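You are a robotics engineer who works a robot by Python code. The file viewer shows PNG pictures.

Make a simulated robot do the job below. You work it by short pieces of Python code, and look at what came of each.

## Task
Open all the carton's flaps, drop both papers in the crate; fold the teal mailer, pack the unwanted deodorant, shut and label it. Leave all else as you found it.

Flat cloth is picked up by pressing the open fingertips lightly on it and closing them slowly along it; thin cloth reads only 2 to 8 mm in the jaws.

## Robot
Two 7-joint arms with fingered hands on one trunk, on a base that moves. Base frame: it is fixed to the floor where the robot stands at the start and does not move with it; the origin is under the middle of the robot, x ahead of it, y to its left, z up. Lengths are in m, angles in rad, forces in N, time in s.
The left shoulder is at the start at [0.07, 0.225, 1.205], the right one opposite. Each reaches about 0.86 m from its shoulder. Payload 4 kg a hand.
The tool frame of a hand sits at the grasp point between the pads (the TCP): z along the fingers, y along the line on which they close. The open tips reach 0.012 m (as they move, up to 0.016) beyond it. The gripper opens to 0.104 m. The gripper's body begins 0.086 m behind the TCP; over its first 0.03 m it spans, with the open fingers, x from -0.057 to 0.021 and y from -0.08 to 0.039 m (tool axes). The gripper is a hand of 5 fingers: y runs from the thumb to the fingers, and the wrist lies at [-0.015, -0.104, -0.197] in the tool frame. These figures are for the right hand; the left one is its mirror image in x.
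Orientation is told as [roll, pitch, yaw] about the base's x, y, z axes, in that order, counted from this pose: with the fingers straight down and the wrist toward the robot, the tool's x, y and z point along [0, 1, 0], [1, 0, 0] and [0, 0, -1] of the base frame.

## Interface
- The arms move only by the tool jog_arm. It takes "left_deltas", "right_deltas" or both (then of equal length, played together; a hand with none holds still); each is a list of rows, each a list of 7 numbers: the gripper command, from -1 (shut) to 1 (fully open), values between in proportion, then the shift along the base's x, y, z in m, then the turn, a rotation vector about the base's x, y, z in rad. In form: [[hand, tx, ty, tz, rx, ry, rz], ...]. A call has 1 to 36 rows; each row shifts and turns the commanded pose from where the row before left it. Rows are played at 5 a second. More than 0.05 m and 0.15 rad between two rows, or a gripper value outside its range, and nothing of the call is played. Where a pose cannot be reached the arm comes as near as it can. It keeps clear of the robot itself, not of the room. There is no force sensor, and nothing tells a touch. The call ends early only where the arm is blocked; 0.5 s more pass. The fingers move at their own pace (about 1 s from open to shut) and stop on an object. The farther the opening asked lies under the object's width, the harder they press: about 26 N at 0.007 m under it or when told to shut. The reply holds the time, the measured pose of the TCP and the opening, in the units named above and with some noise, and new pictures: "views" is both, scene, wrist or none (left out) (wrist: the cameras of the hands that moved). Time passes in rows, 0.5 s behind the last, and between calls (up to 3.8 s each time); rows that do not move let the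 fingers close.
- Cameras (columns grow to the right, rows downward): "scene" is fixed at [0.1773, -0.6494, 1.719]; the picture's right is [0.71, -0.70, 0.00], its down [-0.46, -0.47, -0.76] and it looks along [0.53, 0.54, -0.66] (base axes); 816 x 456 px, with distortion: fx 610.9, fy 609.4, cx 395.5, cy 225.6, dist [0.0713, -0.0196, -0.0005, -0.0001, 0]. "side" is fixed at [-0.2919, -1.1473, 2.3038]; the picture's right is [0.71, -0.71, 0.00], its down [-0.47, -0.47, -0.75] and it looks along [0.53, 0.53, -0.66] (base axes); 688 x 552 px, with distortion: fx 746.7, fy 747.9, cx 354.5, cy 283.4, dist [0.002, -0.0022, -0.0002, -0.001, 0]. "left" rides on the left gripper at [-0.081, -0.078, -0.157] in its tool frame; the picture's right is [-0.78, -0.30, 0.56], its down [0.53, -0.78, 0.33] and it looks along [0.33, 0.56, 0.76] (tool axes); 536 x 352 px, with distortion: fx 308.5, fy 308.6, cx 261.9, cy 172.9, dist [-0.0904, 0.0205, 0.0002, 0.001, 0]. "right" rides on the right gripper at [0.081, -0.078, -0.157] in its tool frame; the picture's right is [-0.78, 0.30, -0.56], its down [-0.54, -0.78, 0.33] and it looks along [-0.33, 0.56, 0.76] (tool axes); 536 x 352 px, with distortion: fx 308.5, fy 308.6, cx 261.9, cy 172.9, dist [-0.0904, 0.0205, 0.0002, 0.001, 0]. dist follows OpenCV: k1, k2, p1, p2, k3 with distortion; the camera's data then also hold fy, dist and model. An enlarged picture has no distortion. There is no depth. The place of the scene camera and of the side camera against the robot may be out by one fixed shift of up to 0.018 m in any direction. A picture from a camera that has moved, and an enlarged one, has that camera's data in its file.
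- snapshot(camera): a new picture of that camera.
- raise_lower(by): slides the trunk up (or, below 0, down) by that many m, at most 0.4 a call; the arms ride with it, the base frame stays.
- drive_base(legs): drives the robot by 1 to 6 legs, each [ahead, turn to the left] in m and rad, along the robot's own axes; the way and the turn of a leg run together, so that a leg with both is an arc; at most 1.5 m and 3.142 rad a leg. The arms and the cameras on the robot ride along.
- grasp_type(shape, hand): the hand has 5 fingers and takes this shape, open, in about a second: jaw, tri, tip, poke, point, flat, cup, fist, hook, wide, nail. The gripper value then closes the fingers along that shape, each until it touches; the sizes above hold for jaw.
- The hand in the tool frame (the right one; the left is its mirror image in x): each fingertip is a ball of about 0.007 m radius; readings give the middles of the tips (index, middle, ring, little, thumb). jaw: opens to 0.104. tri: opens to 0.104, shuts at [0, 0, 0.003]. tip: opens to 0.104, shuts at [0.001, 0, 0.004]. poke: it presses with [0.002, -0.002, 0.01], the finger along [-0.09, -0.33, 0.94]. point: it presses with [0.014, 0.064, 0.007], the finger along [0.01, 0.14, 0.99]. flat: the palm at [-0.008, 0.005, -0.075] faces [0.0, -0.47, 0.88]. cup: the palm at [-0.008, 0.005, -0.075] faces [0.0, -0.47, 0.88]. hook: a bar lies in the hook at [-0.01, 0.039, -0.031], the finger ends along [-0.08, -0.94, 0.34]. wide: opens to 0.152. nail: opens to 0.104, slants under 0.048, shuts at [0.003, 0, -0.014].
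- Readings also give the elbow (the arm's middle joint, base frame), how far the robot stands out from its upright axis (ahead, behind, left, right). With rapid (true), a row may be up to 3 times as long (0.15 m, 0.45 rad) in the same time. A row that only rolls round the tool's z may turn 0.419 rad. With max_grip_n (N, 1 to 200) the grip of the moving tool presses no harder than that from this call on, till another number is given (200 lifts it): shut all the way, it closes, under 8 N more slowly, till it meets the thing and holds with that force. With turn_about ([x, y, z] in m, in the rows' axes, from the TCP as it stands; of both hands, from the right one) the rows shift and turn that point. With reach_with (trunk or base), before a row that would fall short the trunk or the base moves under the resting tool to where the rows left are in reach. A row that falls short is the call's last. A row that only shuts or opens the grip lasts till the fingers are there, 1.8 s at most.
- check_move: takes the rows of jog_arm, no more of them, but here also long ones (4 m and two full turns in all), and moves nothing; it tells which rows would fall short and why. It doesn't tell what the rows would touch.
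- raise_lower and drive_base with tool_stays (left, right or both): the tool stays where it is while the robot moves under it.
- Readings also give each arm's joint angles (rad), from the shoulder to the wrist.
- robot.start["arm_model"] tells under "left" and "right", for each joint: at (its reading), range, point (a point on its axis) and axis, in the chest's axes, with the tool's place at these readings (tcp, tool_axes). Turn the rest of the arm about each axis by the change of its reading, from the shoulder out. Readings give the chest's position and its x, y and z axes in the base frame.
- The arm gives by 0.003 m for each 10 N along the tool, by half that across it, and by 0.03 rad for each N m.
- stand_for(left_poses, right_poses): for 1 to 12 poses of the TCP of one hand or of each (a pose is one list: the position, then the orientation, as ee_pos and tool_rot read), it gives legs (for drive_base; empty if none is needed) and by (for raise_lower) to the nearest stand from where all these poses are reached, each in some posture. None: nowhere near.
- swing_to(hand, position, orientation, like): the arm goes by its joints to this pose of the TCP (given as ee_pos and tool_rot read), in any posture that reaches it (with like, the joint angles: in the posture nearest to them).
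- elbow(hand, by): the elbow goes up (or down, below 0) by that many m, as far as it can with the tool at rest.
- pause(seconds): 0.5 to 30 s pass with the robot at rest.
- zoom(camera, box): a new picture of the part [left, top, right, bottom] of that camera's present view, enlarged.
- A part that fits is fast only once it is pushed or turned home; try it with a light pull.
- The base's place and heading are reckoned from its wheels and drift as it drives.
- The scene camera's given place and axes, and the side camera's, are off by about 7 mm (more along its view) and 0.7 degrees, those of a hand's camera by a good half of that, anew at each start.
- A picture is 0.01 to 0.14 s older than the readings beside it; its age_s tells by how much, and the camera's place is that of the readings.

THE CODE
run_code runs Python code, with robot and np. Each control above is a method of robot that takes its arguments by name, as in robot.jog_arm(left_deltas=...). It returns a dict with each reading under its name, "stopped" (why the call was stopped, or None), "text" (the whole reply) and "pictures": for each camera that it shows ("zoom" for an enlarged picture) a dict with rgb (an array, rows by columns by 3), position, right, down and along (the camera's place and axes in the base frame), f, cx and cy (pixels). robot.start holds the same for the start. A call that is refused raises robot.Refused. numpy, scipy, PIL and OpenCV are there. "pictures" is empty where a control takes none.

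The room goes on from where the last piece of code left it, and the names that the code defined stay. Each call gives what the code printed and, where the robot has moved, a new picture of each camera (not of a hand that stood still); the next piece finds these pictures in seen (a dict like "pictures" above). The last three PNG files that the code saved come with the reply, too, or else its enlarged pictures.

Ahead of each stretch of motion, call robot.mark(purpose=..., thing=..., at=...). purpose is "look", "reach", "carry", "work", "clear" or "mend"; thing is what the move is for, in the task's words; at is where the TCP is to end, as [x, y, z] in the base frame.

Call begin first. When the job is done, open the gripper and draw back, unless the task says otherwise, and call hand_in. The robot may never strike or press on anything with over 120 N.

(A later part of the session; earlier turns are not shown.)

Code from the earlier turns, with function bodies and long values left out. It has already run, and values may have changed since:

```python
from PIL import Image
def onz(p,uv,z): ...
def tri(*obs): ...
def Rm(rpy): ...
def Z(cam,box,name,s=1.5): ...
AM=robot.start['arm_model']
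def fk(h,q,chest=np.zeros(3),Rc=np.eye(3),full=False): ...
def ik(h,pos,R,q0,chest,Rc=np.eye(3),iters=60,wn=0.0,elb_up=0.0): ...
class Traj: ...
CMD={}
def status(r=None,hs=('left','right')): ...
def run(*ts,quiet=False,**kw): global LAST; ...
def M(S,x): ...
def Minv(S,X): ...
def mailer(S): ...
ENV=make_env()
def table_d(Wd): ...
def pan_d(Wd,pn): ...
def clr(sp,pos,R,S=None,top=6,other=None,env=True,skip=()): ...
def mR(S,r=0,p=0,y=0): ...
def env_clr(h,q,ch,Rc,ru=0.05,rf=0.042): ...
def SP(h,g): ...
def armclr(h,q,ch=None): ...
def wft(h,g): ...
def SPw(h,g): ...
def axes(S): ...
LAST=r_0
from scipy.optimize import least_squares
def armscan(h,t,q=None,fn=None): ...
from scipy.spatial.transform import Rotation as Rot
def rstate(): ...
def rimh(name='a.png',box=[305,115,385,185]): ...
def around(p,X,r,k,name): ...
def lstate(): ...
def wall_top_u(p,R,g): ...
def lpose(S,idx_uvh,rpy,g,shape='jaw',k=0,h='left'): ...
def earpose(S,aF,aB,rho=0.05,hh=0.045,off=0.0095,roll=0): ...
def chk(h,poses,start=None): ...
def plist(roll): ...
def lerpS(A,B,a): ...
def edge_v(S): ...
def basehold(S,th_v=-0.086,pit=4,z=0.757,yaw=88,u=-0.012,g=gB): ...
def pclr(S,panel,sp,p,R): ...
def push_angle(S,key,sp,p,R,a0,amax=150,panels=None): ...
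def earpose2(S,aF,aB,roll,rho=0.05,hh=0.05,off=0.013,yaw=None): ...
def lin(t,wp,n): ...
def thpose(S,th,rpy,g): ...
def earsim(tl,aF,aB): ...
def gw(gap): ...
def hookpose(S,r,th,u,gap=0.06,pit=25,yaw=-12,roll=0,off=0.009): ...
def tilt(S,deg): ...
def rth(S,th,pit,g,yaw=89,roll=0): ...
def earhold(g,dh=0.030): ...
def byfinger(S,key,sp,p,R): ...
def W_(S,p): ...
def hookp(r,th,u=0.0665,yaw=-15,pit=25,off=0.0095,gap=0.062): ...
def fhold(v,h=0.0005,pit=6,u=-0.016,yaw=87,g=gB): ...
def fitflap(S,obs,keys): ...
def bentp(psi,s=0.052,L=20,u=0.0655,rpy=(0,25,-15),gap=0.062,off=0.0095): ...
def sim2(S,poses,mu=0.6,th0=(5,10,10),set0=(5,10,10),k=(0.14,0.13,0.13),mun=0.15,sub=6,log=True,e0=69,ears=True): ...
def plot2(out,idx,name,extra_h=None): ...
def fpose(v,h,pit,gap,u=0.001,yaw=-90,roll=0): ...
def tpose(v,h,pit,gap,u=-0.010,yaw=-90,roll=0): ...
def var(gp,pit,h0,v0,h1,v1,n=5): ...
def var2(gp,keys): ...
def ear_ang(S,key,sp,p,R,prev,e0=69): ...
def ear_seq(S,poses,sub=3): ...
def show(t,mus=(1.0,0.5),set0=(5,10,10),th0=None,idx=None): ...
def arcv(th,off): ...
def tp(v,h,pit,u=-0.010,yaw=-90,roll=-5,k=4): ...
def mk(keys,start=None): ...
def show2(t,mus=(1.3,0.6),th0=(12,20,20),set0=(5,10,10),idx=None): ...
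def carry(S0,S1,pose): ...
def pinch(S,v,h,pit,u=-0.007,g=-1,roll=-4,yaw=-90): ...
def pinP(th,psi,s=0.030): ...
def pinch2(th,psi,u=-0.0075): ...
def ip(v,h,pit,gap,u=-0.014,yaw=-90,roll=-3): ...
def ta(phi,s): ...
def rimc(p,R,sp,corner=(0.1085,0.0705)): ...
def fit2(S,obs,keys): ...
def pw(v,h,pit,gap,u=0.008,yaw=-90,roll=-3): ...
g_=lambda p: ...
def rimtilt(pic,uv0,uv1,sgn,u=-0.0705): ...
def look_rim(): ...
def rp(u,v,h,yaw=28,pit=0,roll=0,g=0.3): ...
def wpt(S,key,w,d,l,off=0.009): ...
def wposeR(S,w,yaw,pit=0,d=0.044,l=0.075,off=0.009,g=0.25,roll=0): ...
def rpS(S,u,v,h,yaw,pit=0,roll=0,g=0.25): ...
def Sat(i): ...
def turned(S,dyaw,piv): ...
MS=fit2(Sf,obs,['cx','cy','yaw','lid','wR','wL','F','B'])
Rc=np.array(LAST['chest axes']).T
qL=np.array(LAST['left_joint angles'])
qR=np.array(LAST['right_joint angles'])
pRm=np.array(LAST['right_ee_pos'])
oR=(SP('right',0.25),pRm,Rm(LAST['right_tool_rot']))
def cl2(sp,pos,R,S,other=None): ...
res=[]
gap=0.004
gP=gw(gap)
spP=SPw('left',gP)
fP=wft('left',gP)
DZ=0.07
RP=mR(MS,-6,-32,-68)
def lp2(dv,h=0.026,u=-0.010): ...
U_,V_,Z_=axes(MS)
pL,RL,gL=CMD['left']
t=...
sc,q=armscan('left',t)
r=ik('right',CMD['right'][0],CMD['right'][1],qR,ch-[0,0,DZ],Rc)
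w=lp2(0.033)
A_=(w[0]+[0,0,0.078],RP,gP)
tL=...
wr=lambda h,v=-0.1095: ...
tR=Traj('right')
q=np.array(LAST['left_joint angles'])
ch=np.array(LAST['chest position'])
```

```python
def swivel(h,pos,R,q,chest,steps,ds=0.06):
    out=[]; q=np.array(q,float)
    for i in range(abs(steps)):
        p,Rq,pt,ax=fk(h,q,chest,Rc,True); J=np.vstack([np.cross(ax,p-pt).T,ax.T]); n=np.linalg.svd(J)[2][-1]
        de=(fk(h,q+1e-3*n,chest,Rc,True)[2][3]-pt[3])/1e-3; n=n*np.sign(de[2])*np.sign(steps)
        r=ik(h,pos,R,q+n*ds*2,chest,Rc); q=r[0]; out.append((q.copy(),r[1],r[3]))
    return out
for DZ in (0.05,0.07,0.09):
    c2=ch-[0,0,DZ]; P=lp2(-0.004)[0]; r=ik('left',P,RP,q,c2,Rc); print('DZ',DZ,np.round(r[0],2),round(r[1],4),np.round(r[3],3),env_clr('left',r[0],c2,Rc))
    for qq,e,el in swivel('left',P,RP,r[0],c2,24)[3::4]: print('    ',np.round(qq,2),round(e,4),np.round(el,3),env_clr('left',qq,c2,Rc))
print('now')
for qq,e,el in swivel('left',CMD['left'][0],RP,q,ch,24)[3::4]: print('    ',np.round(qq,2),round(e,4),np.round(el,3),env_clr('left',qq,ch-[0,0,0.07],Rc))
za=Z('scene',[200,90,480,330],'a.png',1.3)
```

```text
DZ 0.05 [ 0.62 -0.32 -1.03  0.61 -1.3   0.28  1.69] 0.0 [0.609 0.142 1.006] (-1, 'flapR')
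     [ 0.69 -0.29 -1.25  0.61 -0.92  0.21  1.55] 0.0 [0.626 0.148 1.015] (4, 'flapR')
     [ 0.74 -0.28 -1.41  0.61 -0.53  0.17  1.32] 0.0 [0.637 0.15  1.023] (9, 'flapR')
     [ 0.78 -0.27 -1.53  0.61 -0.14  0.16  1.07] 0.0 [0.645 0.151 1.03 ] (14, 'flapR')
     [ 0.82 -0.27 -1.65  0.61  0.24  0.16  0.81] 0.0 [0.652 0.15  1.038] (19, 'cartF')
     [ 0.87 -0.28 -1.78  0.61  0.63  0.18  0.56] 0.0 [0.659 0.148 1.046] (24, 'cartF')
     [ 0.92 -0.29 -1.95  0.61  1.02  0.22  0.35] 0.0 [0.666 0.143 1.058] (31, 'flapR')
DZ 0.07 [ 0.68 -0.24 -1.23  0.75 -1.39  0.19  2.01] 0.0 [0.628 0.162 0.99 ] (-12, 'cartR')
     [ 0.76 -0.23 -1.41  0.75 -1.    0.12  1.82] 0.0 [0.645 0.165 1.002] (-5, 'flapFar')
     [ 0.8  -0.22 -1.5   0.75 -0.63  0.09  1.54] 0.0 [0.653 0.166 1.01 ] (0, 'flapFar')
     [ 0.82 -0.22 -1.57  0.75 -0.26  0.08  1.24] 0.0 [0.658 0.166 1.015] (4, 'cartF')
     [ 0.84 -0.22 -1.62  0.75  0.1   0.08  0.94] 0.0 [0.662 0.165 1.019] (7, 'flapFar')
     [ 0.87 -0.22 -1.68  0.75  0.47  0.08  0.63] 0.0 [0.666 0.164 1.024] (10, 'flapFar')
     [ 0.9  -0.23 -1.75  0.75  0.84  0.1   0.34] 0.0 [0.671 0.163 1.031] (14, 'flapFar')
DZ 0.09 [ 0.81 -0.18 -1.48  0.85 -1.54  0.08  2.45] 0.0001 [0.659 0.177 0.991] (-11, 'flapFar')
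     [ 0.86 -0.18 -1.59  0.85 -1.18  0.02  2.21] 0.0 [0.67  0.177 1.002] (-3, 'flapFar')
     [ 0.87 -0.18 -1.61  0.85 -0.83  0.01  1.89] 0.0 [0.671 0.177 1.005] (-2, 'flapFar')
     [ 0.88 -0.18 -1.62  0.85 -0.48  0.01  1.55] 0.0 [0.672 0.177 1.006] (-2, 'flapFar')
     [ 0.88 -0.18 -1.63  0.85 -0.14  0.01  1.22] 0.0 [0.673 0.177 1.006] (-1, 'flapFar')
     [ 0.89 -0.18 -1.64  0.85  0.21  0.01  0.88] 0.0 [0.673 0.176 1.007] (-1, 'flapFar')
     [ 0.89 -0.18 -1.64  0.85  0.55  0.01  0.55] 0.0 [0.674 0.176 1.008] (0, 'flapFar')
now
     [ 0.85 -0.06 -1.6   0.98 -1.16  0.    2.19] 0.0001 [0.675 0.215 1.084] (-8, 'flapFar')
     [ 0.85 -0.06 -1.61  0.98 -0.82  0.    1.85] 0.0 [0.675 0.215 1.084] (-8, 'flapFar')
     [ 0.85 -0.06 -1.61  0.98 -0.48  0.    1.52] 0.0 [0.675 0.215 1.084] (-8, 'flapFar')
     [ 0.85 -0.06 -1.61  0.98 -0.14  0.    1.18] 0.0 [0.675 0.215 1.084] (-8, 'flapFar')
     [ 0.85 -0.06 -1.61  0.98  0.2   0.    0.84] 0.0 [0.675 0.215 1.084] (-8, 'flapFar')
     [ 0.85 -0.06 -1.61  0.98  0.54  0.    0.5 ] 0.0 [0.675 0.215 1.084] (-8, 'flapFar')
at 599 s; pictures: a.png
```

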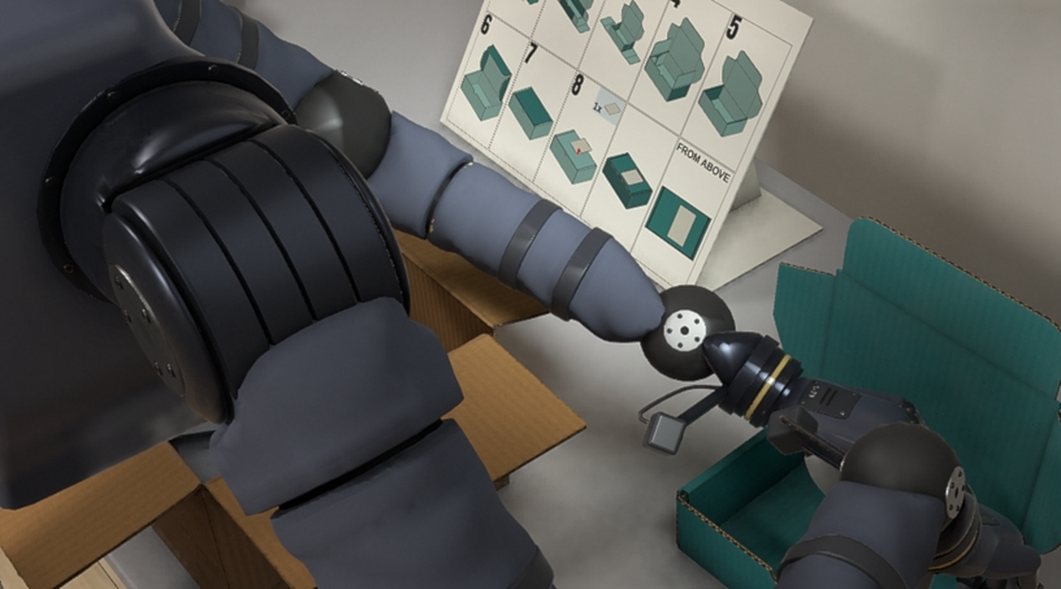

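```python
def lp3(dv,R,h=0.026,u=-0.010):
    p=M(MS,[u,-0.099,h])-R@fP[0]
    Wb=Minv(MS,p+spP[0]@R.T); low=Wb[:,2]-spP[1]<0.072; x=np.where(low,Wb[:,1]-spP[1],9); i=np.argmin(x)
    return (p+V_*(-0.1058-x[i]+dv),R,gP),(str(spP[2][i]),round(float(Wb[i,2]),3))
for pit in (-24,-28,-32):
  for yaw in (-60,-68):
    for DZ in (0.045,0.06):
        R=mR(MS,-6,pit,yaw); w,c=lp3(-0.005,R,h=0.025,u=-0.008); c2=ch-[0,0,DZ]; r=ik('left',w[0],R,q,c2,Rc); w0,_=lp3(0,R,h=0.025,u=-0.008)
        print(pit,yaw,DZ,c,np.round(r[0][[1,3,5]],2),round(r[1],4),np.round(r[3][2],3),env_clr('left',r[0],c2,Rc,0.034,0.031),clr(spP,w0[0],R,MS,top=3,other=oR,skip=('R','R1','R2','eFR','eBR','table')))
```

```text
-24 -60 0.045 ('idx2', 0.041) [-0.35  0.71 -0.19] 0.0 1.091 (55, 'flapR') 2.3 other idx1+ | 4.3 other idx2+ | 6.1 base thN+
-24 -60 0.06 ('idx2', 0.041) [-0.34  0.79 -0.24] 0.0001 1.096 (57, 'flapR') 2.3 other idx1+ | 4.3 other idx2+ | 6.1 base thN+
-24 -68 0.045 ('idx2', 0.041) [-0.32  0.59  0.2 ] 0.0001 1.041 (40, 'cartF') 2.4 other idx1+ | 4.3 other idx2+ | 5.7 other palm+
-24 -68 0.06 ('idx2', 0.041) [-0.27  0.69  0.15] 0.0 1.037 (36, 'flapFar') 2.4 other idx1+ | 4.3 other idx2+ | 5.7 other palm+
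-28 -60 0.045 ('idx2', 0.041) [-0.29  0.7  -0.16] 0.0 1.058 (35, 'flapR') 4.4 other idx1+ | 4.8 base thN+ | 5.8 other idx2+
-28 -60 0.06 ('idx2', 0.041) [-0.28  0.78 -0.22] 0.0 1.063 (39, 'flapR') 4.4 other idx1+ | 4.8 base thN+ | 5.8 other idx2+
-28 -68 0.045 ('idx2', 0.041) [-0.33  0.57  0.25] 0.0 1.024 (22, 'flapR') 4.4 other idx1+ | 4.8 base thN+ | 5.8 other idx2+
-28 -68 0.06 ('idx2', 0.041) [-0.27  0.68  0.19] 0.0 1.015 (16, 'cartF') 4.4 other idx1+ | 4.8 base thN+ | 5.8 other idx2+
-32 -60 0.045 ('idxN', 0.02) [-0.27  0.68 -0.09] 0.0 1.025 (10, 'flapR') 3.6 base thN+ | 6.7 base th3+ | 7.4 other idx1+
-32 -60 0.06 ('idxN', 0.02) [-0.23  0.77 -0.15] 0.0 1.025 (12, 'flapR') 3.6 base thN+ | 6.7 base th3+ | 7.4 other idx1+
-32 -68 0.045 ('idxN', 0.02) [-0.36  0.54  0.31] 0.0001 1.014 (8, 'flapR') 3.6 base thN+ | 6.7 base th3+ | 7.5 other idx1+
-32 -68 0.06 ('idxN', 0.02) [-0.29  0.66  0.25] 0.0001 0.998 (-1, 'flapR') 3.6 base thN+ | 6.7 base th3+ | 7.5 other idx1+
at 599 s; pictures: none, as the robot has not moved
```

```python
for pit,yaw,u in ((-30,-62,-0.008),(-30,-62,-0.016),(-30,-62,-0.024),(-30,-64,0.012),(-31,-62,-0.016),(-31,-62,-0.022)):
    DZ=0.05; R=mR(MS,-6,pit,yaw); w,c=lp3(-0.005,R,h=0.026,u=u); c2=ch-[0,0,DZ]; r=ik('left',w[0],R,q,c2,Rc); w0,_=lp3(0,R,h=0.026,u=u)
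    print(pit,yaw,u,c,np.round(r[0][[1,3,5]],2),round(r[1],4),np.round(r[3][2],3),env_clr('left',r[0],c2,Rc,0.034,0.031),clr(spP,w0[0],R,MS,top=4,other=oR,skip=('R','R1','R2','eFR','eBR','table')))
print(env_clr('left',q,ch-[0,0,0.05],Rc,0.034,0.031)); lstate()
```

```text
-30 -62 -0.008 ('idxN', 0.021) [-0.27  0.7   0.08] 0.0 1.01 (8, 'flapR') 5.2 base thN+ | 5.4 other idx1+ | 6.3 other idx2+ | 8.3 base th3+
-30 -62 -0.016 ('idxN', 0.021) [-0.28  0.75  0.14] 0.0 0.998 (0, 'flapR') 5.2 base thN+ | 8.3 base th3+ | 8.3 other idx1+ | 9.0 other idx2+
-30 -62 -0.024 ('idxN', 0.021) [-0.29  0.79  0.17] 0.0 0.989 (-5, 'flapR') 5.2 base thN+ | 8.3 base th3+ | 9.3 other mid1+ | 10.0 other mid2+
-30 -64 0.012 ('idxN', 0.021) [-0.36  0.53  0.22] 0.0 1.019 (18, 'flapR') 5.2 base thN+ | 7.4 other idx1+ | 8.1 other palm+ | 8.3 base th3+
-31 -62 -0.016 ('idxN', 0.021) [-0.24  0.74 -0.1 ] 0.0 1.03 (16, 'flapR') 4.9 base thN+ | 8.0 base th3+ | 9.1 other idx1+ | 9.8 other idx2+
-31 -62 -0.022 ('idxN', 0.021) [-0.28  0.77  0.14] 0.0 0.991 (-6, 'flapR') 4.9 base thN+ | 8.0 base th3+ | 9.9 other mid1+ | 10.5 F collar+
(5, 'flapFar')
L tcp [-0.0053 -0.0553  0.101 ] defl [ 2.4 -2.9 -1. ] gap 0.007
[[-0.0075, -0.066, 0.1042], [0.0084, -0.0595, 0.1018], [0.0234, -0.055, 0.1044], [0.0374, -0.044, 0.1143], [-0.0085, -0.0509, 0.0961]]
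at 599 s; pictures: none, as the robot has not moved
```

```python
def ik3(h,pos,R,q0,chest,q3):
    lo,hi=np.array(AM[h]['range']).T; idx=[0,1,3,4,5,6]
    def f(x):
        qq=np.insert(x,2,q3); p,Rq=fk(h,qq,chest,Rc); return np.r_[pos-p,0.3*Rot.from_matrix(R@Rq.T).as_rotvec(),1e-4*(x-np.array(q0)[idx])]
    r=least_squares(f,np.clip(np.array(q0)[idx],lo[idx]+1e-3,hi[idx]-1e-3),bounds=(lo[idx],hi[idx])); return np.insert(r.x,2,q3),np.linalg.norm(r.fun[:6])
for pit,yaw,u,DZ in ((-30,-62,-0.016,0.05),(-30,-68,-0.016,0.05),(-27,-68,-0.016,0.05),(-27,-68,-0.016,0.04),(-27,-72,-0.016,0.05),(-27,-66,0.012,0.06),(-24,-68,-0.02,0.04)):
    R=mR(MS,-6,pit,yaw); w,c=lp3(-0.005,R,h=0.025,u=u); c2=ch-[0,0,DZ]; w0,_=lp3(0,R,h=0.025,u=u); s=''
    for q3 in (-1.1,-1.45,-1.8):
        qq,e=ik3('left',w[0],R,q,c2,q3); s+=' %s %.3f %s'%(np.round(qq[[1,3]],2),e,env_clr('left',qq,c2,Rc,0.034,0.031)[0])
    print(pit,yaw,u,DZ,c,s,clr(spP,w0[0],R,MS,top=3,other=oR,skip=('R','R1','R2','eFR','eBR','table')))
```

```text
-30 -62 -0.016 0.05 ('idxN', 0.02)  [-0.29  0.74] 0.000 -1 [-0.26  0.7 ] 0.004 10 [-0.26  0.74] 0.000 25 4.2 base thN+ | 7.3 base th3+ | 8.7 other idx1+
-30 -68 -0.016 0.05 ('idxN', 0.02)  [-0.31  0.65] 0.000 7 [-0.27  0.65] 0.000 18 [-0.24  0.74] 0.009 32 4.2 base thN+ | 7.3 base th3+ | 8.5 other idx1+
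-27 -68 -0.016 0.05 ('idx2', 0.041)  [-0.31  0.67] 0.000 15 [-0.27  0.67] 0.000 26 [-0.26  0.73] 0.006 41 5.1 base thN+ | 6.6 other idx1+ | 7.5 other mid1+
-27 -68 -0.016 0.04 ('idx2', 0.041)  [-0.33  0.6 ] 0.000 21 [-0.3  0.6] 0.000 31 [-0.27  0.7 ] 0.010 42 5.1 base thN+ | 6.6 other idx1+ | 7.5 other mid1+
-27 -72 -0.016 0.05 ('idx2', 0.041)  [-0.33  0.59] 0.000 22 [-0.3   0.59] 0.000 32 [-0.3   0.59] 0.000 46 5.1 base thN+ | 6.4 other mid1+ | 6.5 other idx1+
-27 -66 0.012 0.06 ('idx2', 0.041)  [-0.34  0.58] 0.000 22 [-0.31  0.58] 0.000 31 [-0.27  0.69] 0.010 45 4.9 other palm+ | 5.1 base thN+ | 5.9 other idx1+
-24 -68 -0.02 0.04 ('idx2', 0.041)  [-0.33  0.63] 0.000 26 [-0.3   0.63] 0.000 37 [-0.3   0.63] 0.000 51 5.4 other mid1+ | 6.1 base thN+ | 6.5 other palm+
at 599 s; pictures: none, as the robot has not moved
```

```python
robot.mark(purpose='reach',thing='teal mailer: right inner wall',at=list(map(float,lp2(0)[0])))
LAST=robot.raise_lower(by=-0.045,tool_stays='both'); print(LAST['stopped']); status()
ch=np.array(LAST['chest position']); Rc=np.array(LAST['chest axes']).T; q=np.array(LAST['left_joint angles'])
rstate(); lstate(); print(env_clr('left',q,ch,Rc,0.034,0.031))
zl=Z('left',[240,160,420,290],None,1.5); Image.fromarray(g_(zl)).save('a.png')
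zr2=Z('right',[170,140,320,300],None,1.5); Image.fromarray(g_(zr2)).save('b.png')
```

```text
None
t 601.4 stopped None chest [0.346, 0.0576, 1.2576] base [0.3462, 0.0576, -0.084]
  left wide pos [0.8213, -0.2442, 0.8518] rpy [ -5.7 -32.7 -67. ] gap 0.0048 err mm [ 1.  -1.7 -1.5] deg [-0.5 -0.5  0.1]
    q [0.677, -0.051, -1.218, 1.136, -2.162, 0.276, 2.845] elbow [0.6423, 0.2217, 1.0071]
  right jaw pos [0.7844, -0.3062, 0.8396] rpy [-4.8  7.2  1.1] gap 0.0654 err mm [-1.  -0.3  5. ] deg [ 0.3 -0.8  0.1]
    q [0.08, 0.815, -0.309, 1.929, 0.545, -1.216, 0.367] elbow [0.4142, -0.4087, 1.0266]
tcp [-0.0446 -0.1154  0.0883] defl [-1.  -0.3  5. ] gap 0.0654
[[-0.007, -0.1096, 0.0792], [-0.0065, -0.1258, 0.0808], [-0.005, -0.1432, 0.0845], [-0.0012, -0.1558, 0.0997], [-0.0845, -0.1163, 0.0898]]
L tcp [-0.0067 -0.0541  0.1005] defl [ 1.  -1.7 -1.5] gap 0.0048
[[-0.0087, -0.0654, 0.1018], [0.0065, -0.0599, 0.101], [0.0221, -0.0538, 0.1039], [0.0361, -0.0429, 0.1138], [-0.0104, -0.0475, 0.0924]]
(25, 'flapFar')
at 601 s; pictures: scene, side, a.png, b.png
```

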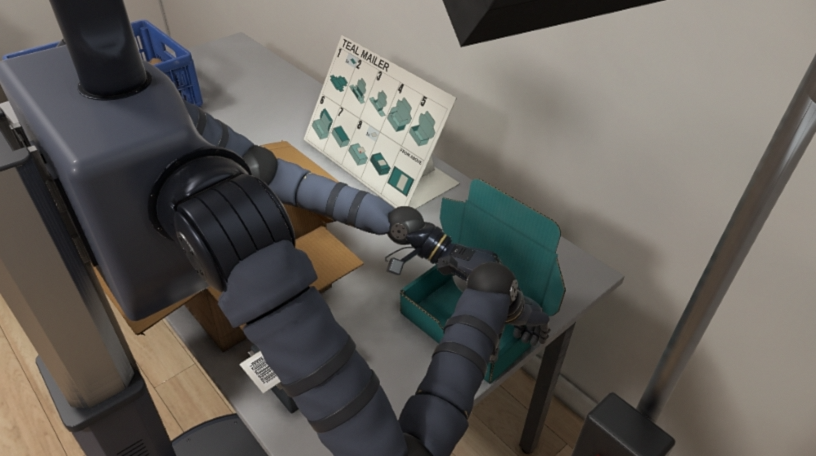

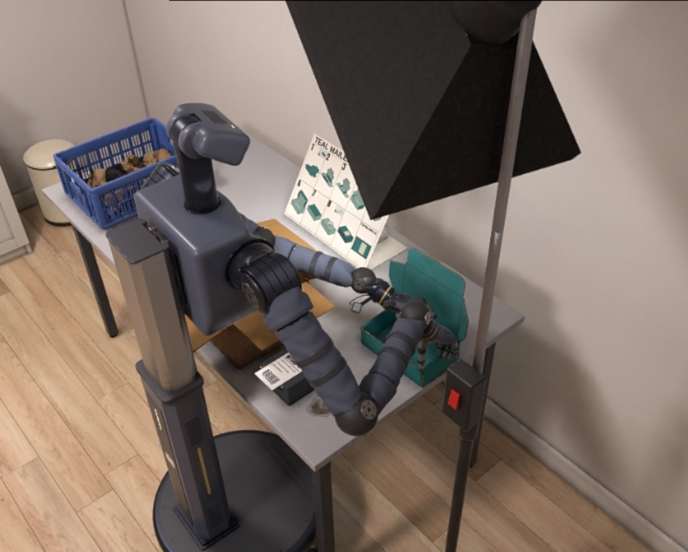

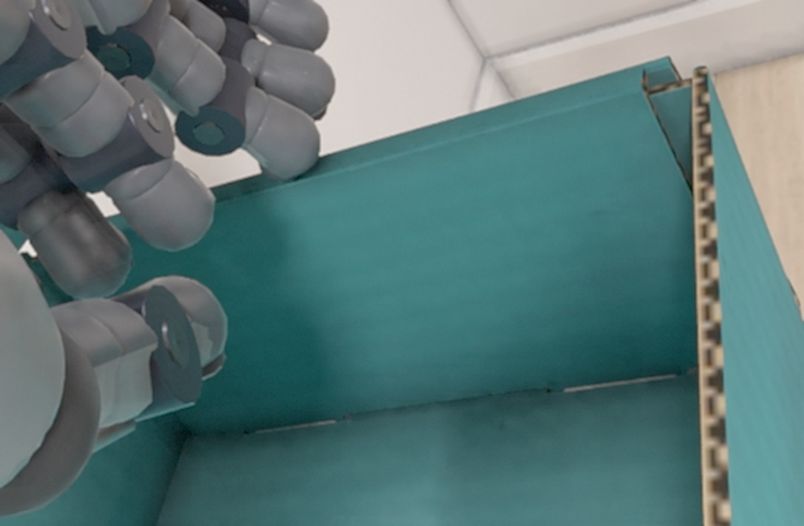

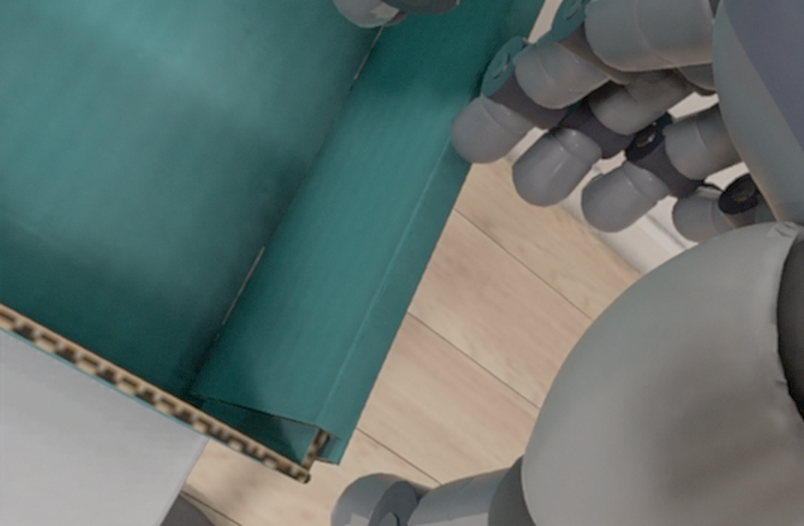

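```python
for uv1,uv2 in (((565,390),(262,248)),((676,378),(222,322)),((643,92),(316,428))):
    X,e=tri((zl,uv1),(zr2,uv2)); print(np.round(Minv(MS,X),4),e)
print(np.round(Minv(MS,onz(zl,(565,390),0.7528)),4),np.round(Minv(MS,onz(zr2,(262,248),0.7528)),4))
RP=mR(MS,-6,-28.5,-70); wl=lambda dv,h=0.026: lp3(dv,RP,h=h,u=-0.016)[0]
tL=Traj('left').via([wl(0.022,0.045),wl(0.003)],v=0.022,smooth=0.012)
for p,R,g in zip(tL.p,tL.R,tL.g):
    print(np.round(Minv(MS,p),3),[env_clr('left',ik3('left',p,R,q,ch,q3)[0],ch,Rc,0.034,0.031)[0] for q3 in (-0.9,-1.2)],clr(spP,p,R,MS,top=3,other=oR,skip=('table',)))
t2=Traj('left'); t2.p,t2.R,t2.g=list(tL.p),list(tL.R),list(tL.g); lin(t2,wl(-0.006),2)
print(robot.check_move(left_deltas=t2.rows())['text'][:200])
```

```text
[-0.0309 -0.1067  0.0033] [0.0011, 0.0011]
[-0.0523 -0.1074  0.0016] [0.0006, 0.0006]
[-0.0733 -0.1102  0.0692] [0.0012, 0.0012]
[-0.029  -0.1081  0.0015] [-0.0315 -0.1077  0.0015]
[-0.008 -0.052  0.102] [14, 26] 20.2 other idx1+ | 20.9 other idx2+ | 24.1 other mid1+
[-0.009 -0.054  0.093] [11, 22] 22.2 other idx1+ | 23.1 other idx2+ | 24.8 other mid1+
[-0.01  -0.057  0.076] [6, 17] 22.7 other mid1+ | 23.4 other mid2+ | 24.6 other idx1+
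[-0.012 -0.061  0.059] [2, 11] 22.0 other mid1+ | 22.7 other mid2+ | 23.9 other idx2+
[-0.013 -0.066  0.043] [3, 8] 18.5 other mid1+ | 19.2 other mid2+ | 21.0 other idx2+
[-0.013 -0.077  0.03 ] [7, 12] 10.2 R2 idx2- | 10.4 R2 idxN- | 11.1 base thN+
[-0.013 -0.082  0.025] [9, 15] 4.7 R2 idx2- | 4.9 R2 idxN- | 5.6 base thN+
left hand would fall short: row 8 (row 8: the arm would meet the robot's body; short by 0.005 m and 0.0 rad; the last pose is in reach with the trunk moved by -0.1 m; with reach_with the robot looks f
at 601 s; pictures: scene, side
```

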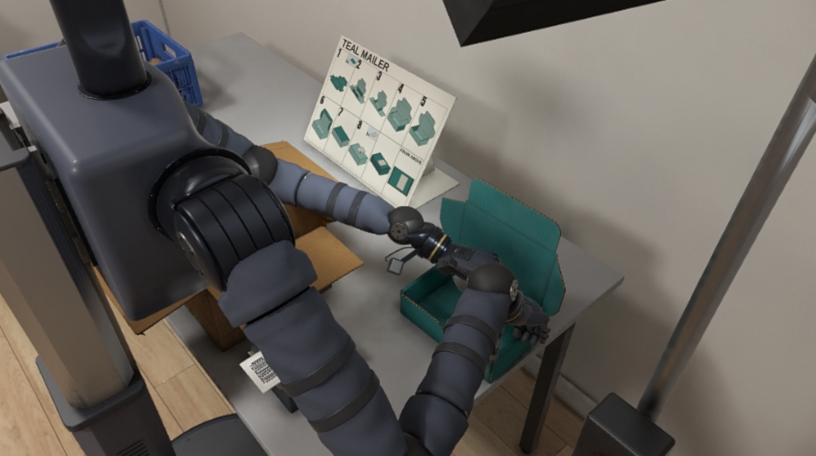

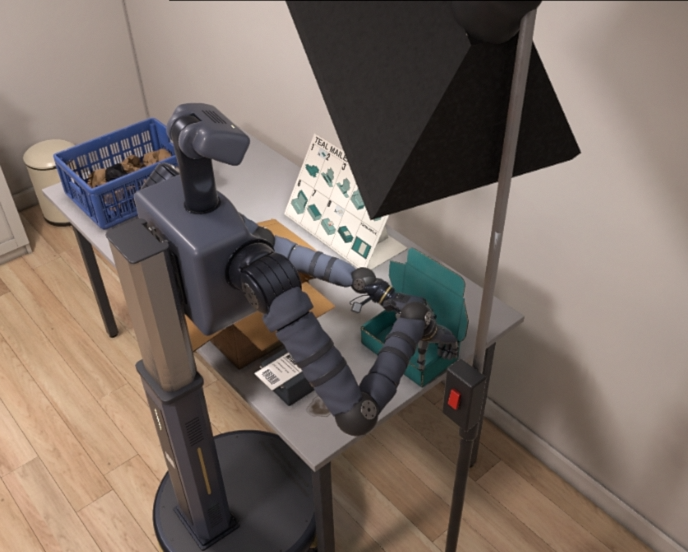

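```python
def tryv(pit,yaw,u,roll=-6,h=0.026,dv=-0.008):
    R=mR(MS,roll,pit,yaw); f=lambda d,hh=h: lp3(d,R,h=hh,u=u)[0]
    t=Traj('left').via([f(0.018,0.045),f(0.003)],v=0.022,smooth=0.012); n=len(t); lin(t,f(dv),4)
    x=robot.check_move(left_deltas=t.rows())['text']
    qq,e=ik3('left',t.p[-1],R,q,ch,-1.1)
    print(pit,yaw,u,roll,n,np.round(qq[[0,1,3]],2),env_clr('left',qq,ch,Rc,0.034,0.031)[0],clr(spP,f(-0.002)[0],R,MS,top=2,other=oR,skip=('R','R1','R2','eFR','eBR','table','base')),'|',x[:125].replace('left hand would fall short: ',''))
for a_ in ((-28.5,-70,-0.016),(-28.5,-70,-0.032),(-28.5,-62,-0.016),(-28.5,-78,-0.032),(-34,-70,-0.016),(-28.5,-70,0.012),(-24,-70,-0.032)): tryv(*a_)
```

```text
-28.5 -70 -0.016 -6 6 [ 0.66 -0.34  0.57] 21 5.2 other mid1+ | 5.4 other idx1+ | row 5 (row 5: the arm would meet the robot's body; short by 0.003 m and 0.0 rad; the last pose is
-28.5 -70 -0.032 -6 6 [ 0.61 -0.31  0.68] 10 5.8 other mid1+ | 7.1 other mid2+ | every row is in reach
left fingertips at the last pose, as now bent (base frame): [[0.796, -0.296, 0.777], [0.812, -0.29, 0.7
-28.5 -62 -0.016 -6 6 [ 0.59 -0.31  0.7 ] 8 5.6 other idx1+ | 6.6 other idx2+ | row 5, 6, 8 (row 5: the arm would meet the robot's body; short by 0.015 m and 0.0 rad; the last p
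-28.5 -78 -0.032 -6 6 [ 0.7  -0.36  0.49] 29 3.4 other mid1+ | 5.0 other ring1+ | row 5, 8 (row 5: the arm would meet the robot's body; short by 0.005 m and 0.0 rad; the last pose
-34 -70 -0.016 -6 6 [ 0.64 -0.34  0.52] 7 8.6 other mid1+ | 9.3 other mid2+ | row 5 (row 5: the arm would meet the robot's body; short by 0.016 m and 0.0 rad; the last pose is
-28.5 -70 0.012 -6 6 [ 0.75 -0.4   0.37] 41 4.9 other palm+ | 5.0 other idx1+ | row 5, 8 (row 5: the arm would meet the robot's body; short by 0.015 m and 0.0 rad; the last pose
-24 -70 -0.032 -6 6 [ 0.63 -0.32  0.7 ] 22 3.6 other mid1+ | 5.6 other mid2+ | row 8 (row 8: the arm would meet the robot's body; short by 0.003 m and 0.0 rad; the last pose is
at 601 s; pictures: scene, side
```

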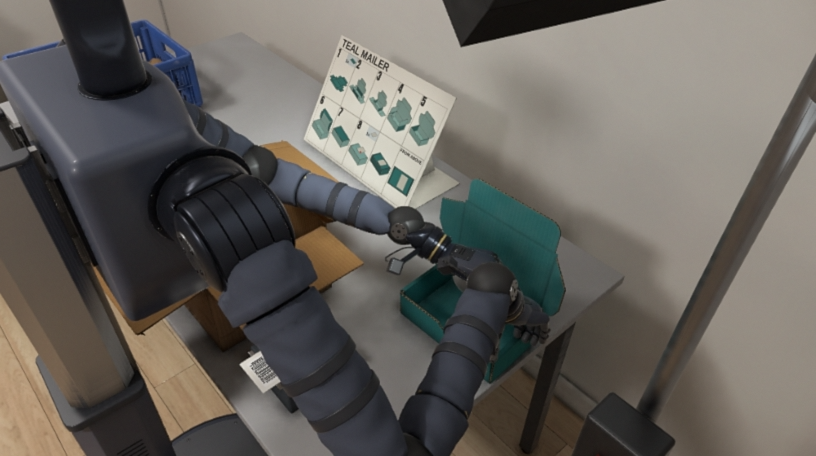

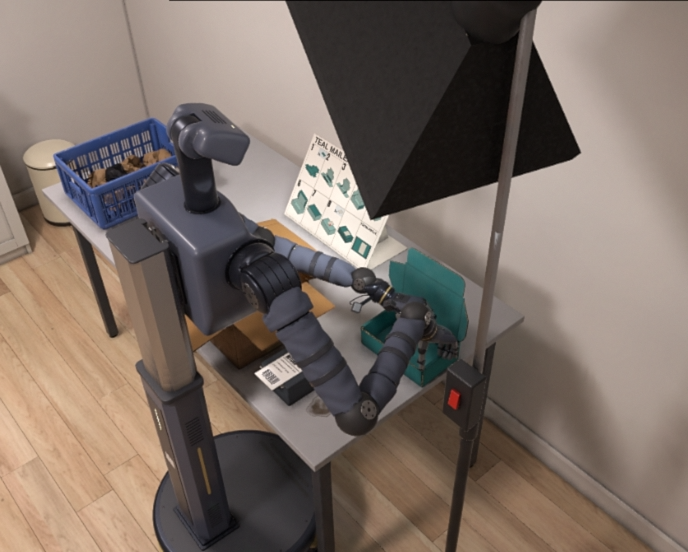

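```python
RP=mR(MS,-6,-27,-70); wl=lambda dv,h=0.025,R=None: lp3(dv,RP if R is None else R,h=h,u=-0.033)[0]
tL=Traj('left').via([wl(0.016,0.050,mR(MS,-6,-25,-71)),wl(0.002)],v=0.022,smooth=0.012)
for p,R,g in zip(tL.p,tL.R,tL.g):
    print(np.round(Minv(MS,p),3),[env_clr('left',ik3('left',p,R,q,ch,q3)[0],ch,Rc,0.034,0.031)[0] for q3 in (-1.0,-1.25)],clr(spP,p,R,MS,top=3,other=oR,skip=('table',)))
t2=Traj('left'); t2.p,t2.R,t2.g=list(tL.p),list(tL.R),list(tL.g); lin(t2,wl(-0.008),4)
print(robot.check_move(left_deltas=t2.rows())['text'][:200])
```

```text
[-0.008 -0.052  0.102] [17, 29] 20.2 other idx1+ | 20.9 other idx2+ | 24.1 other mid1+
[-0.011 -0.055  0.093] [15, 26] 21.2 other idx1+ | 22.2 other idx2+ | 23.1 other mid1+
[-0.018 -0.06   0.078] [12, 23] 19.4 other mid1+ | 20.1 other mid2+ | 22.4 other palm+
[-0.025 -0.065  0.062] [10, 19] 17.9 other mid1+ | 18.6 other mid2+ | 18.9 other palm+
[-0.029 -0.071  0.046] [11, 16] 14.6 other mid1+ | 14.8 other ring1+ | 15.3 other mid2+
[-0.03  -0.079  0.031] [7, 13] 7.5 R2 idx2- | 8.5 R2 idxN- | 9.3 R2 idx3-
[-0.03  -0.083  0.024] [5, 12] 3.7 R2 idx2- | 4.4 R2 idxN- | 5.1 base thN+
every row is in reach
left fingertips at the last pose, as now bent (base frame): [[0.795, -0.295, 0.776], [0.811, -0.29, 0.774], [0.827, -0.284, 0.777], [0.84, -0.275, 0.786], [0.795, -0.277, 0.767]]
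at 601 s; pictures: scene, side
```

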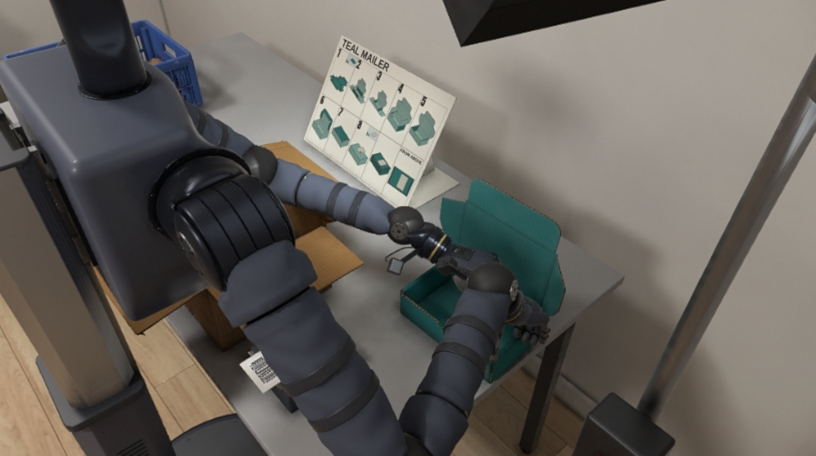

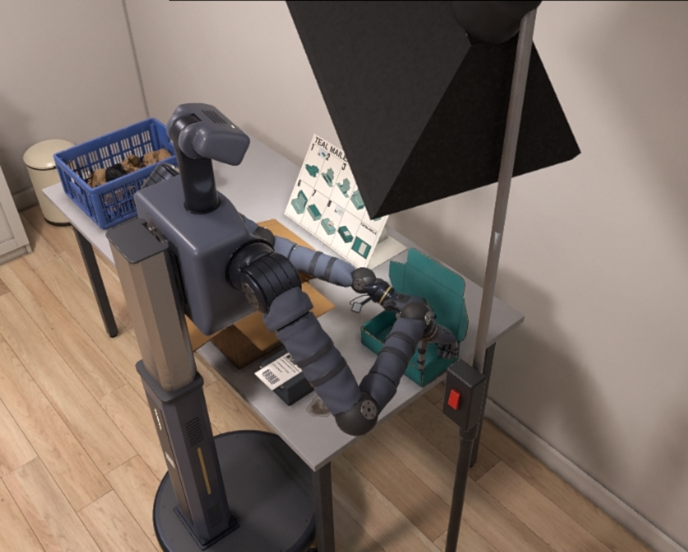

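```python
lin(tL,wl(-0.005),3)
robot.mark(purpose='work',thing='teal mailer: press the right inner wall out against the ears',at=list(map(float,tL.p[-1])))
run(tL,views='none'); lstate(); rstate()
q=np.array(LAST['left_joint angles']); print(env_clr('left',q,ch,Rc,0.034,0.031))
zl=Z('left',[250,120,420,260],None,1.5); Image.fromarray(g_(zl)).save('a.png')
zr2=Z('right',[170,140,320,300],None,1.5); Image.fromarray(g_(zr2)).save('b.png')
```

```text
TEXT: ["left joints allow a turn about the tool's z of: [0.0, -0.349]"]
t 604.4 stopped None chest [0.3463, 0.0584, 1.2553] base [0.3462, 0.0576, -0.084]
  left wide pos [0.7987, -0.279, 0.7749] rpy [ -5.7 -27.4 -68.9] gap 0.0045 err mm [ 0.4  1.6 -0.3] deg [-0.3 -0.4  0.2]
    q [0.799, -0.244, -1.58, 0.723, -1.042, 0.091, 2.004] elbow [0.6527, 0.1568, 1.0339]
L tcp [-0.0299 -0.0885  0.0236] defl [ 0.4  1.6 -0.3] gap 0.0045
[[-0.0323, -0.0998, 0.024], [-0.0167, -0.0939, 0.0237], [-0.001, -0.0894, 0.026], [0.0136, -0.0798, 0.0363], [-0.0336, -0.0811, 0.0163]]
tcp [-0.0442 -0.1173  0.0873] defl [-0.5 -2.1  4. ] gap 0.066
[[-0.0049, -0.1131, 0.0775], [-0.0061, -0.1277, 0.0798], [-0.0046, -0.1451, 0.0836], [-0.0008, -0.1576, 0.0989], [-0.0841, -0.118, 0.0888]]
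(28, 'cartF')
at 605 s; pictures: scene, left, side, a.png, b.png
```

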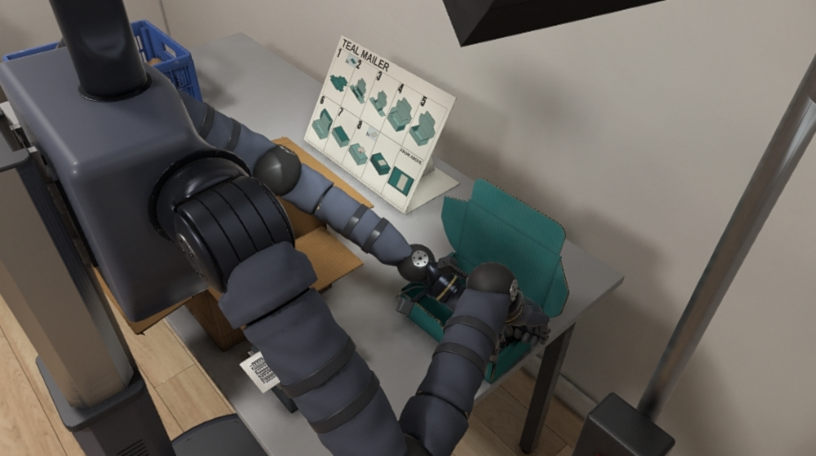

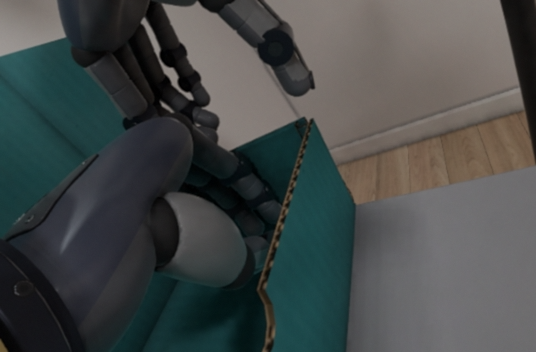

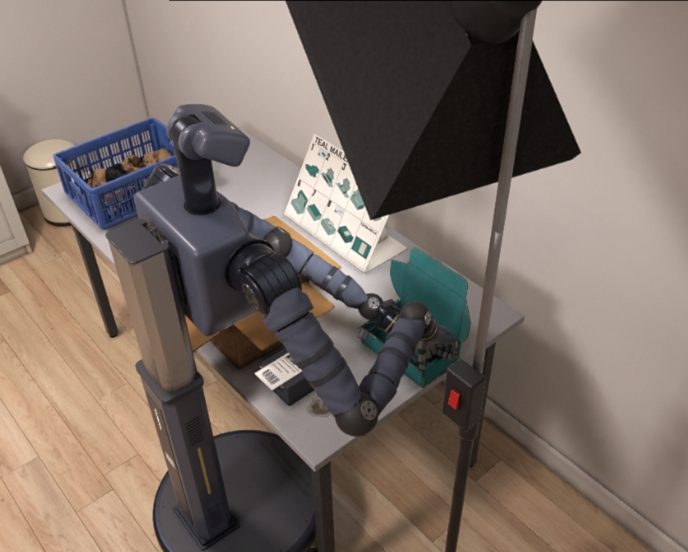

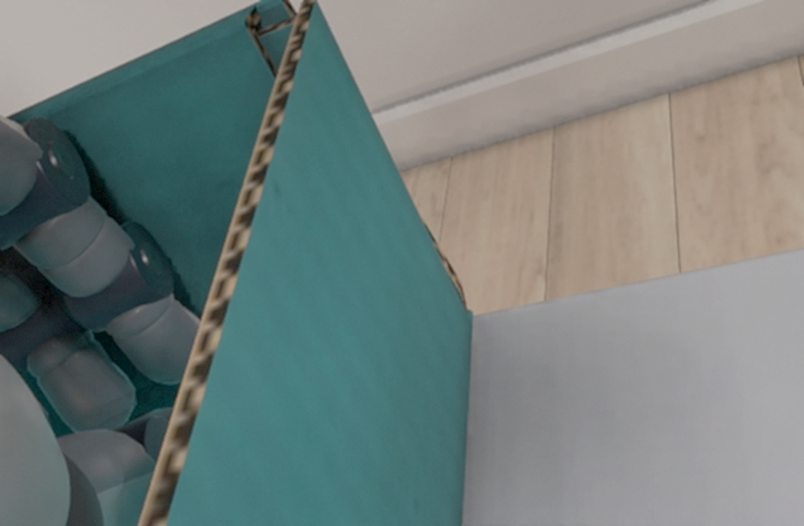

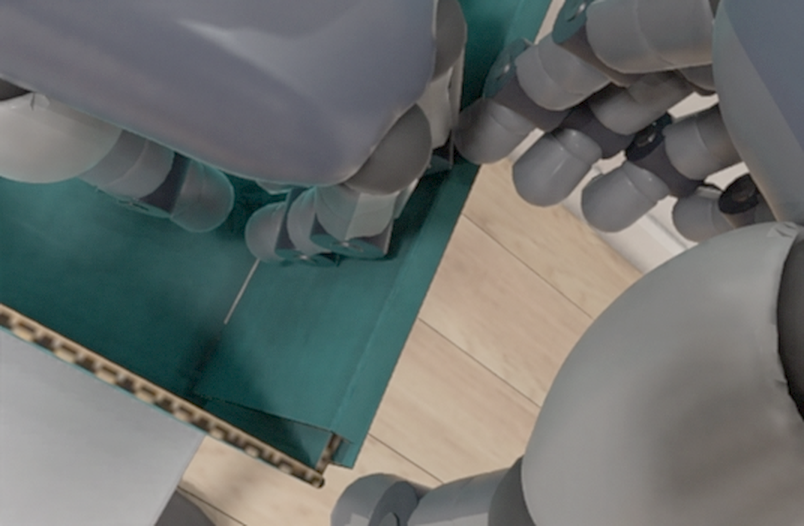

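```python
tR=Traj('right'); lin(tR,wr(0.0645),3); tR.hold(1)
robot.mark(purpose='work',thing='teal mailer: press the top of the right wall down',at=list(map(float,tR.p[-1])))
run(tR,views='none',quiet=True); lstate(); rstate()
zr3=Z('right',[170,140,320,300],None,1.5); Image.fromarray(g_(zr3)).save('b.png')
zr4=Z('right',[190,195,260,295],None,1.5); Image.fromarray(g_(zr4)).save('c.png')
zl=Z('left',[285,105,325,145],None,1.5); Image.fromarray(g_(zl)).save('a.png')
```

```text
TEXT: ["right joints allow a turn about the tool's z of: [2.094, -3.491]"]
L tcp [-0.0294 -0.0884  0.0239] defl [0.9 1.7 0. ] gap 0.0048
[[-0.0318, -0.0997, 0.0243], [-0.0156, -0.0942, 0.0234], [-0.0005, -0.0894, 0.0263], [0.0142, -0.0798, 0.0365], [-0.0319, -0.0828, 0.0173]]
tcp [-0.0414 -0.1175  0.087 ] defl [ 2.3 -2.3 13.2] gap 0.0646
[[-0.004, -0.1117, 0.079], [-0.0031, -0.128, 0.0804], [-0.0018, -0.1454, 0.0843], [0.0017, -0.1579, 0.0997], [-0.0813, -0.1182, 0.0876]]
at 606 s; pictures: scene, side, b.png, c.png, a.png
```

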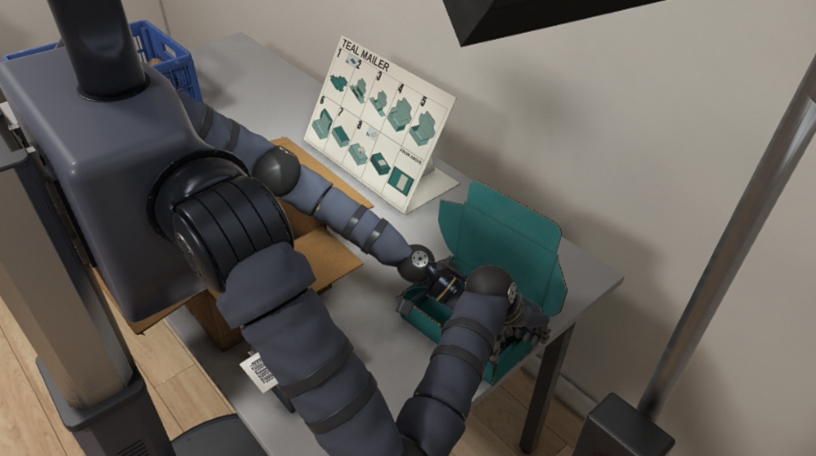

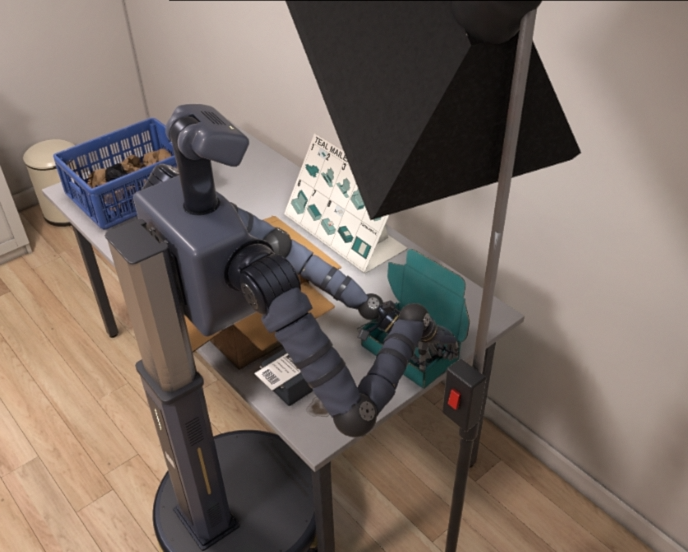

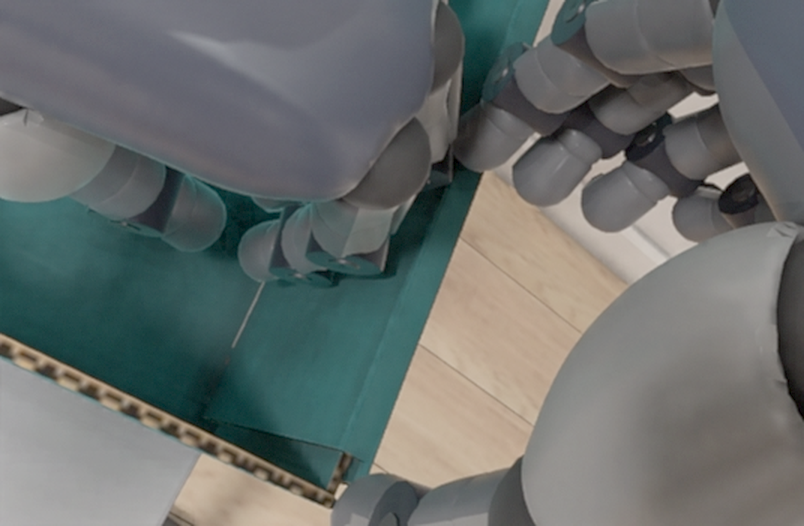

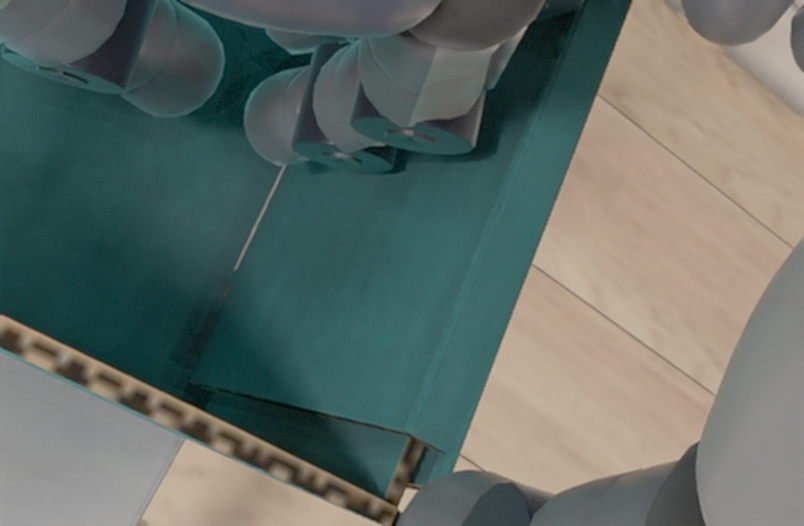

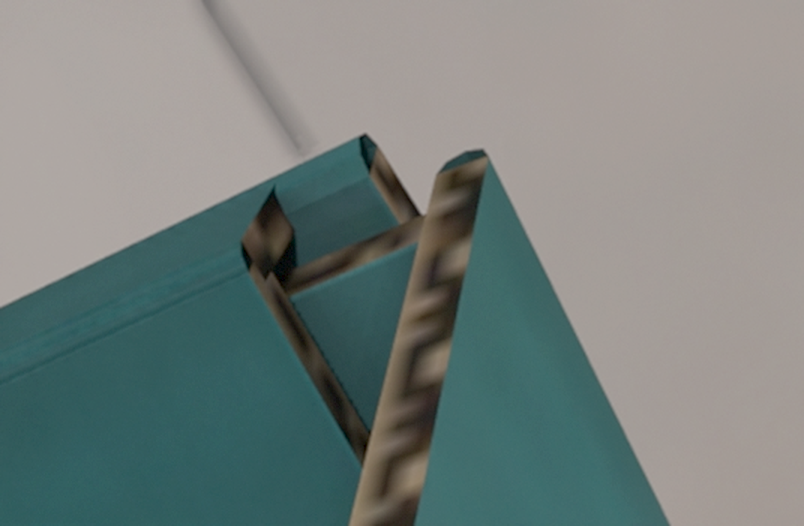

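```python
print(rimtilt(zl,(275,188),(243,243),-1))
tL=Traj('left'); lin(tL,wl(0.004),1); lin(tL,wl(0.024,0.046,mR(MS,-6,-24,-71)),2)
robot.mark(purpose='clear',thing='teal mailer: right inner wall',at=list(map(float,tL.p[-1])))
run(tL,views='none',quiet=True); rstate()
zr4=Z('right',[190,195,260,295],None,1.5); Image.fromarray(g_(zr4)).save('c.png')
zl=Z('left',[250,130,400,270],None,1.5); Image.fromarray(g_(zl)).save('a.png')
```

```text
(array([5.26, 0.78]), 8.4)
TEXT: ["left joints allow a turn about the tool's z of: [0.524, -0.873]"]
tcp [-0.0435 -0.1172  0.0854] defl [ 0.2 -2.  11.6] gap 0.0656
[[-0.0055, -0.1113, 0.0768], [-0.0052, -0.1276, 0.0789], [-0.0038, -0.1451, 0.0827], [-0.0004, -0.1576, 0.0981], [-0.0834, -0.1179, 0.0859]]
at 607 s; pictures: scene, left, side, c.png, a.png
```

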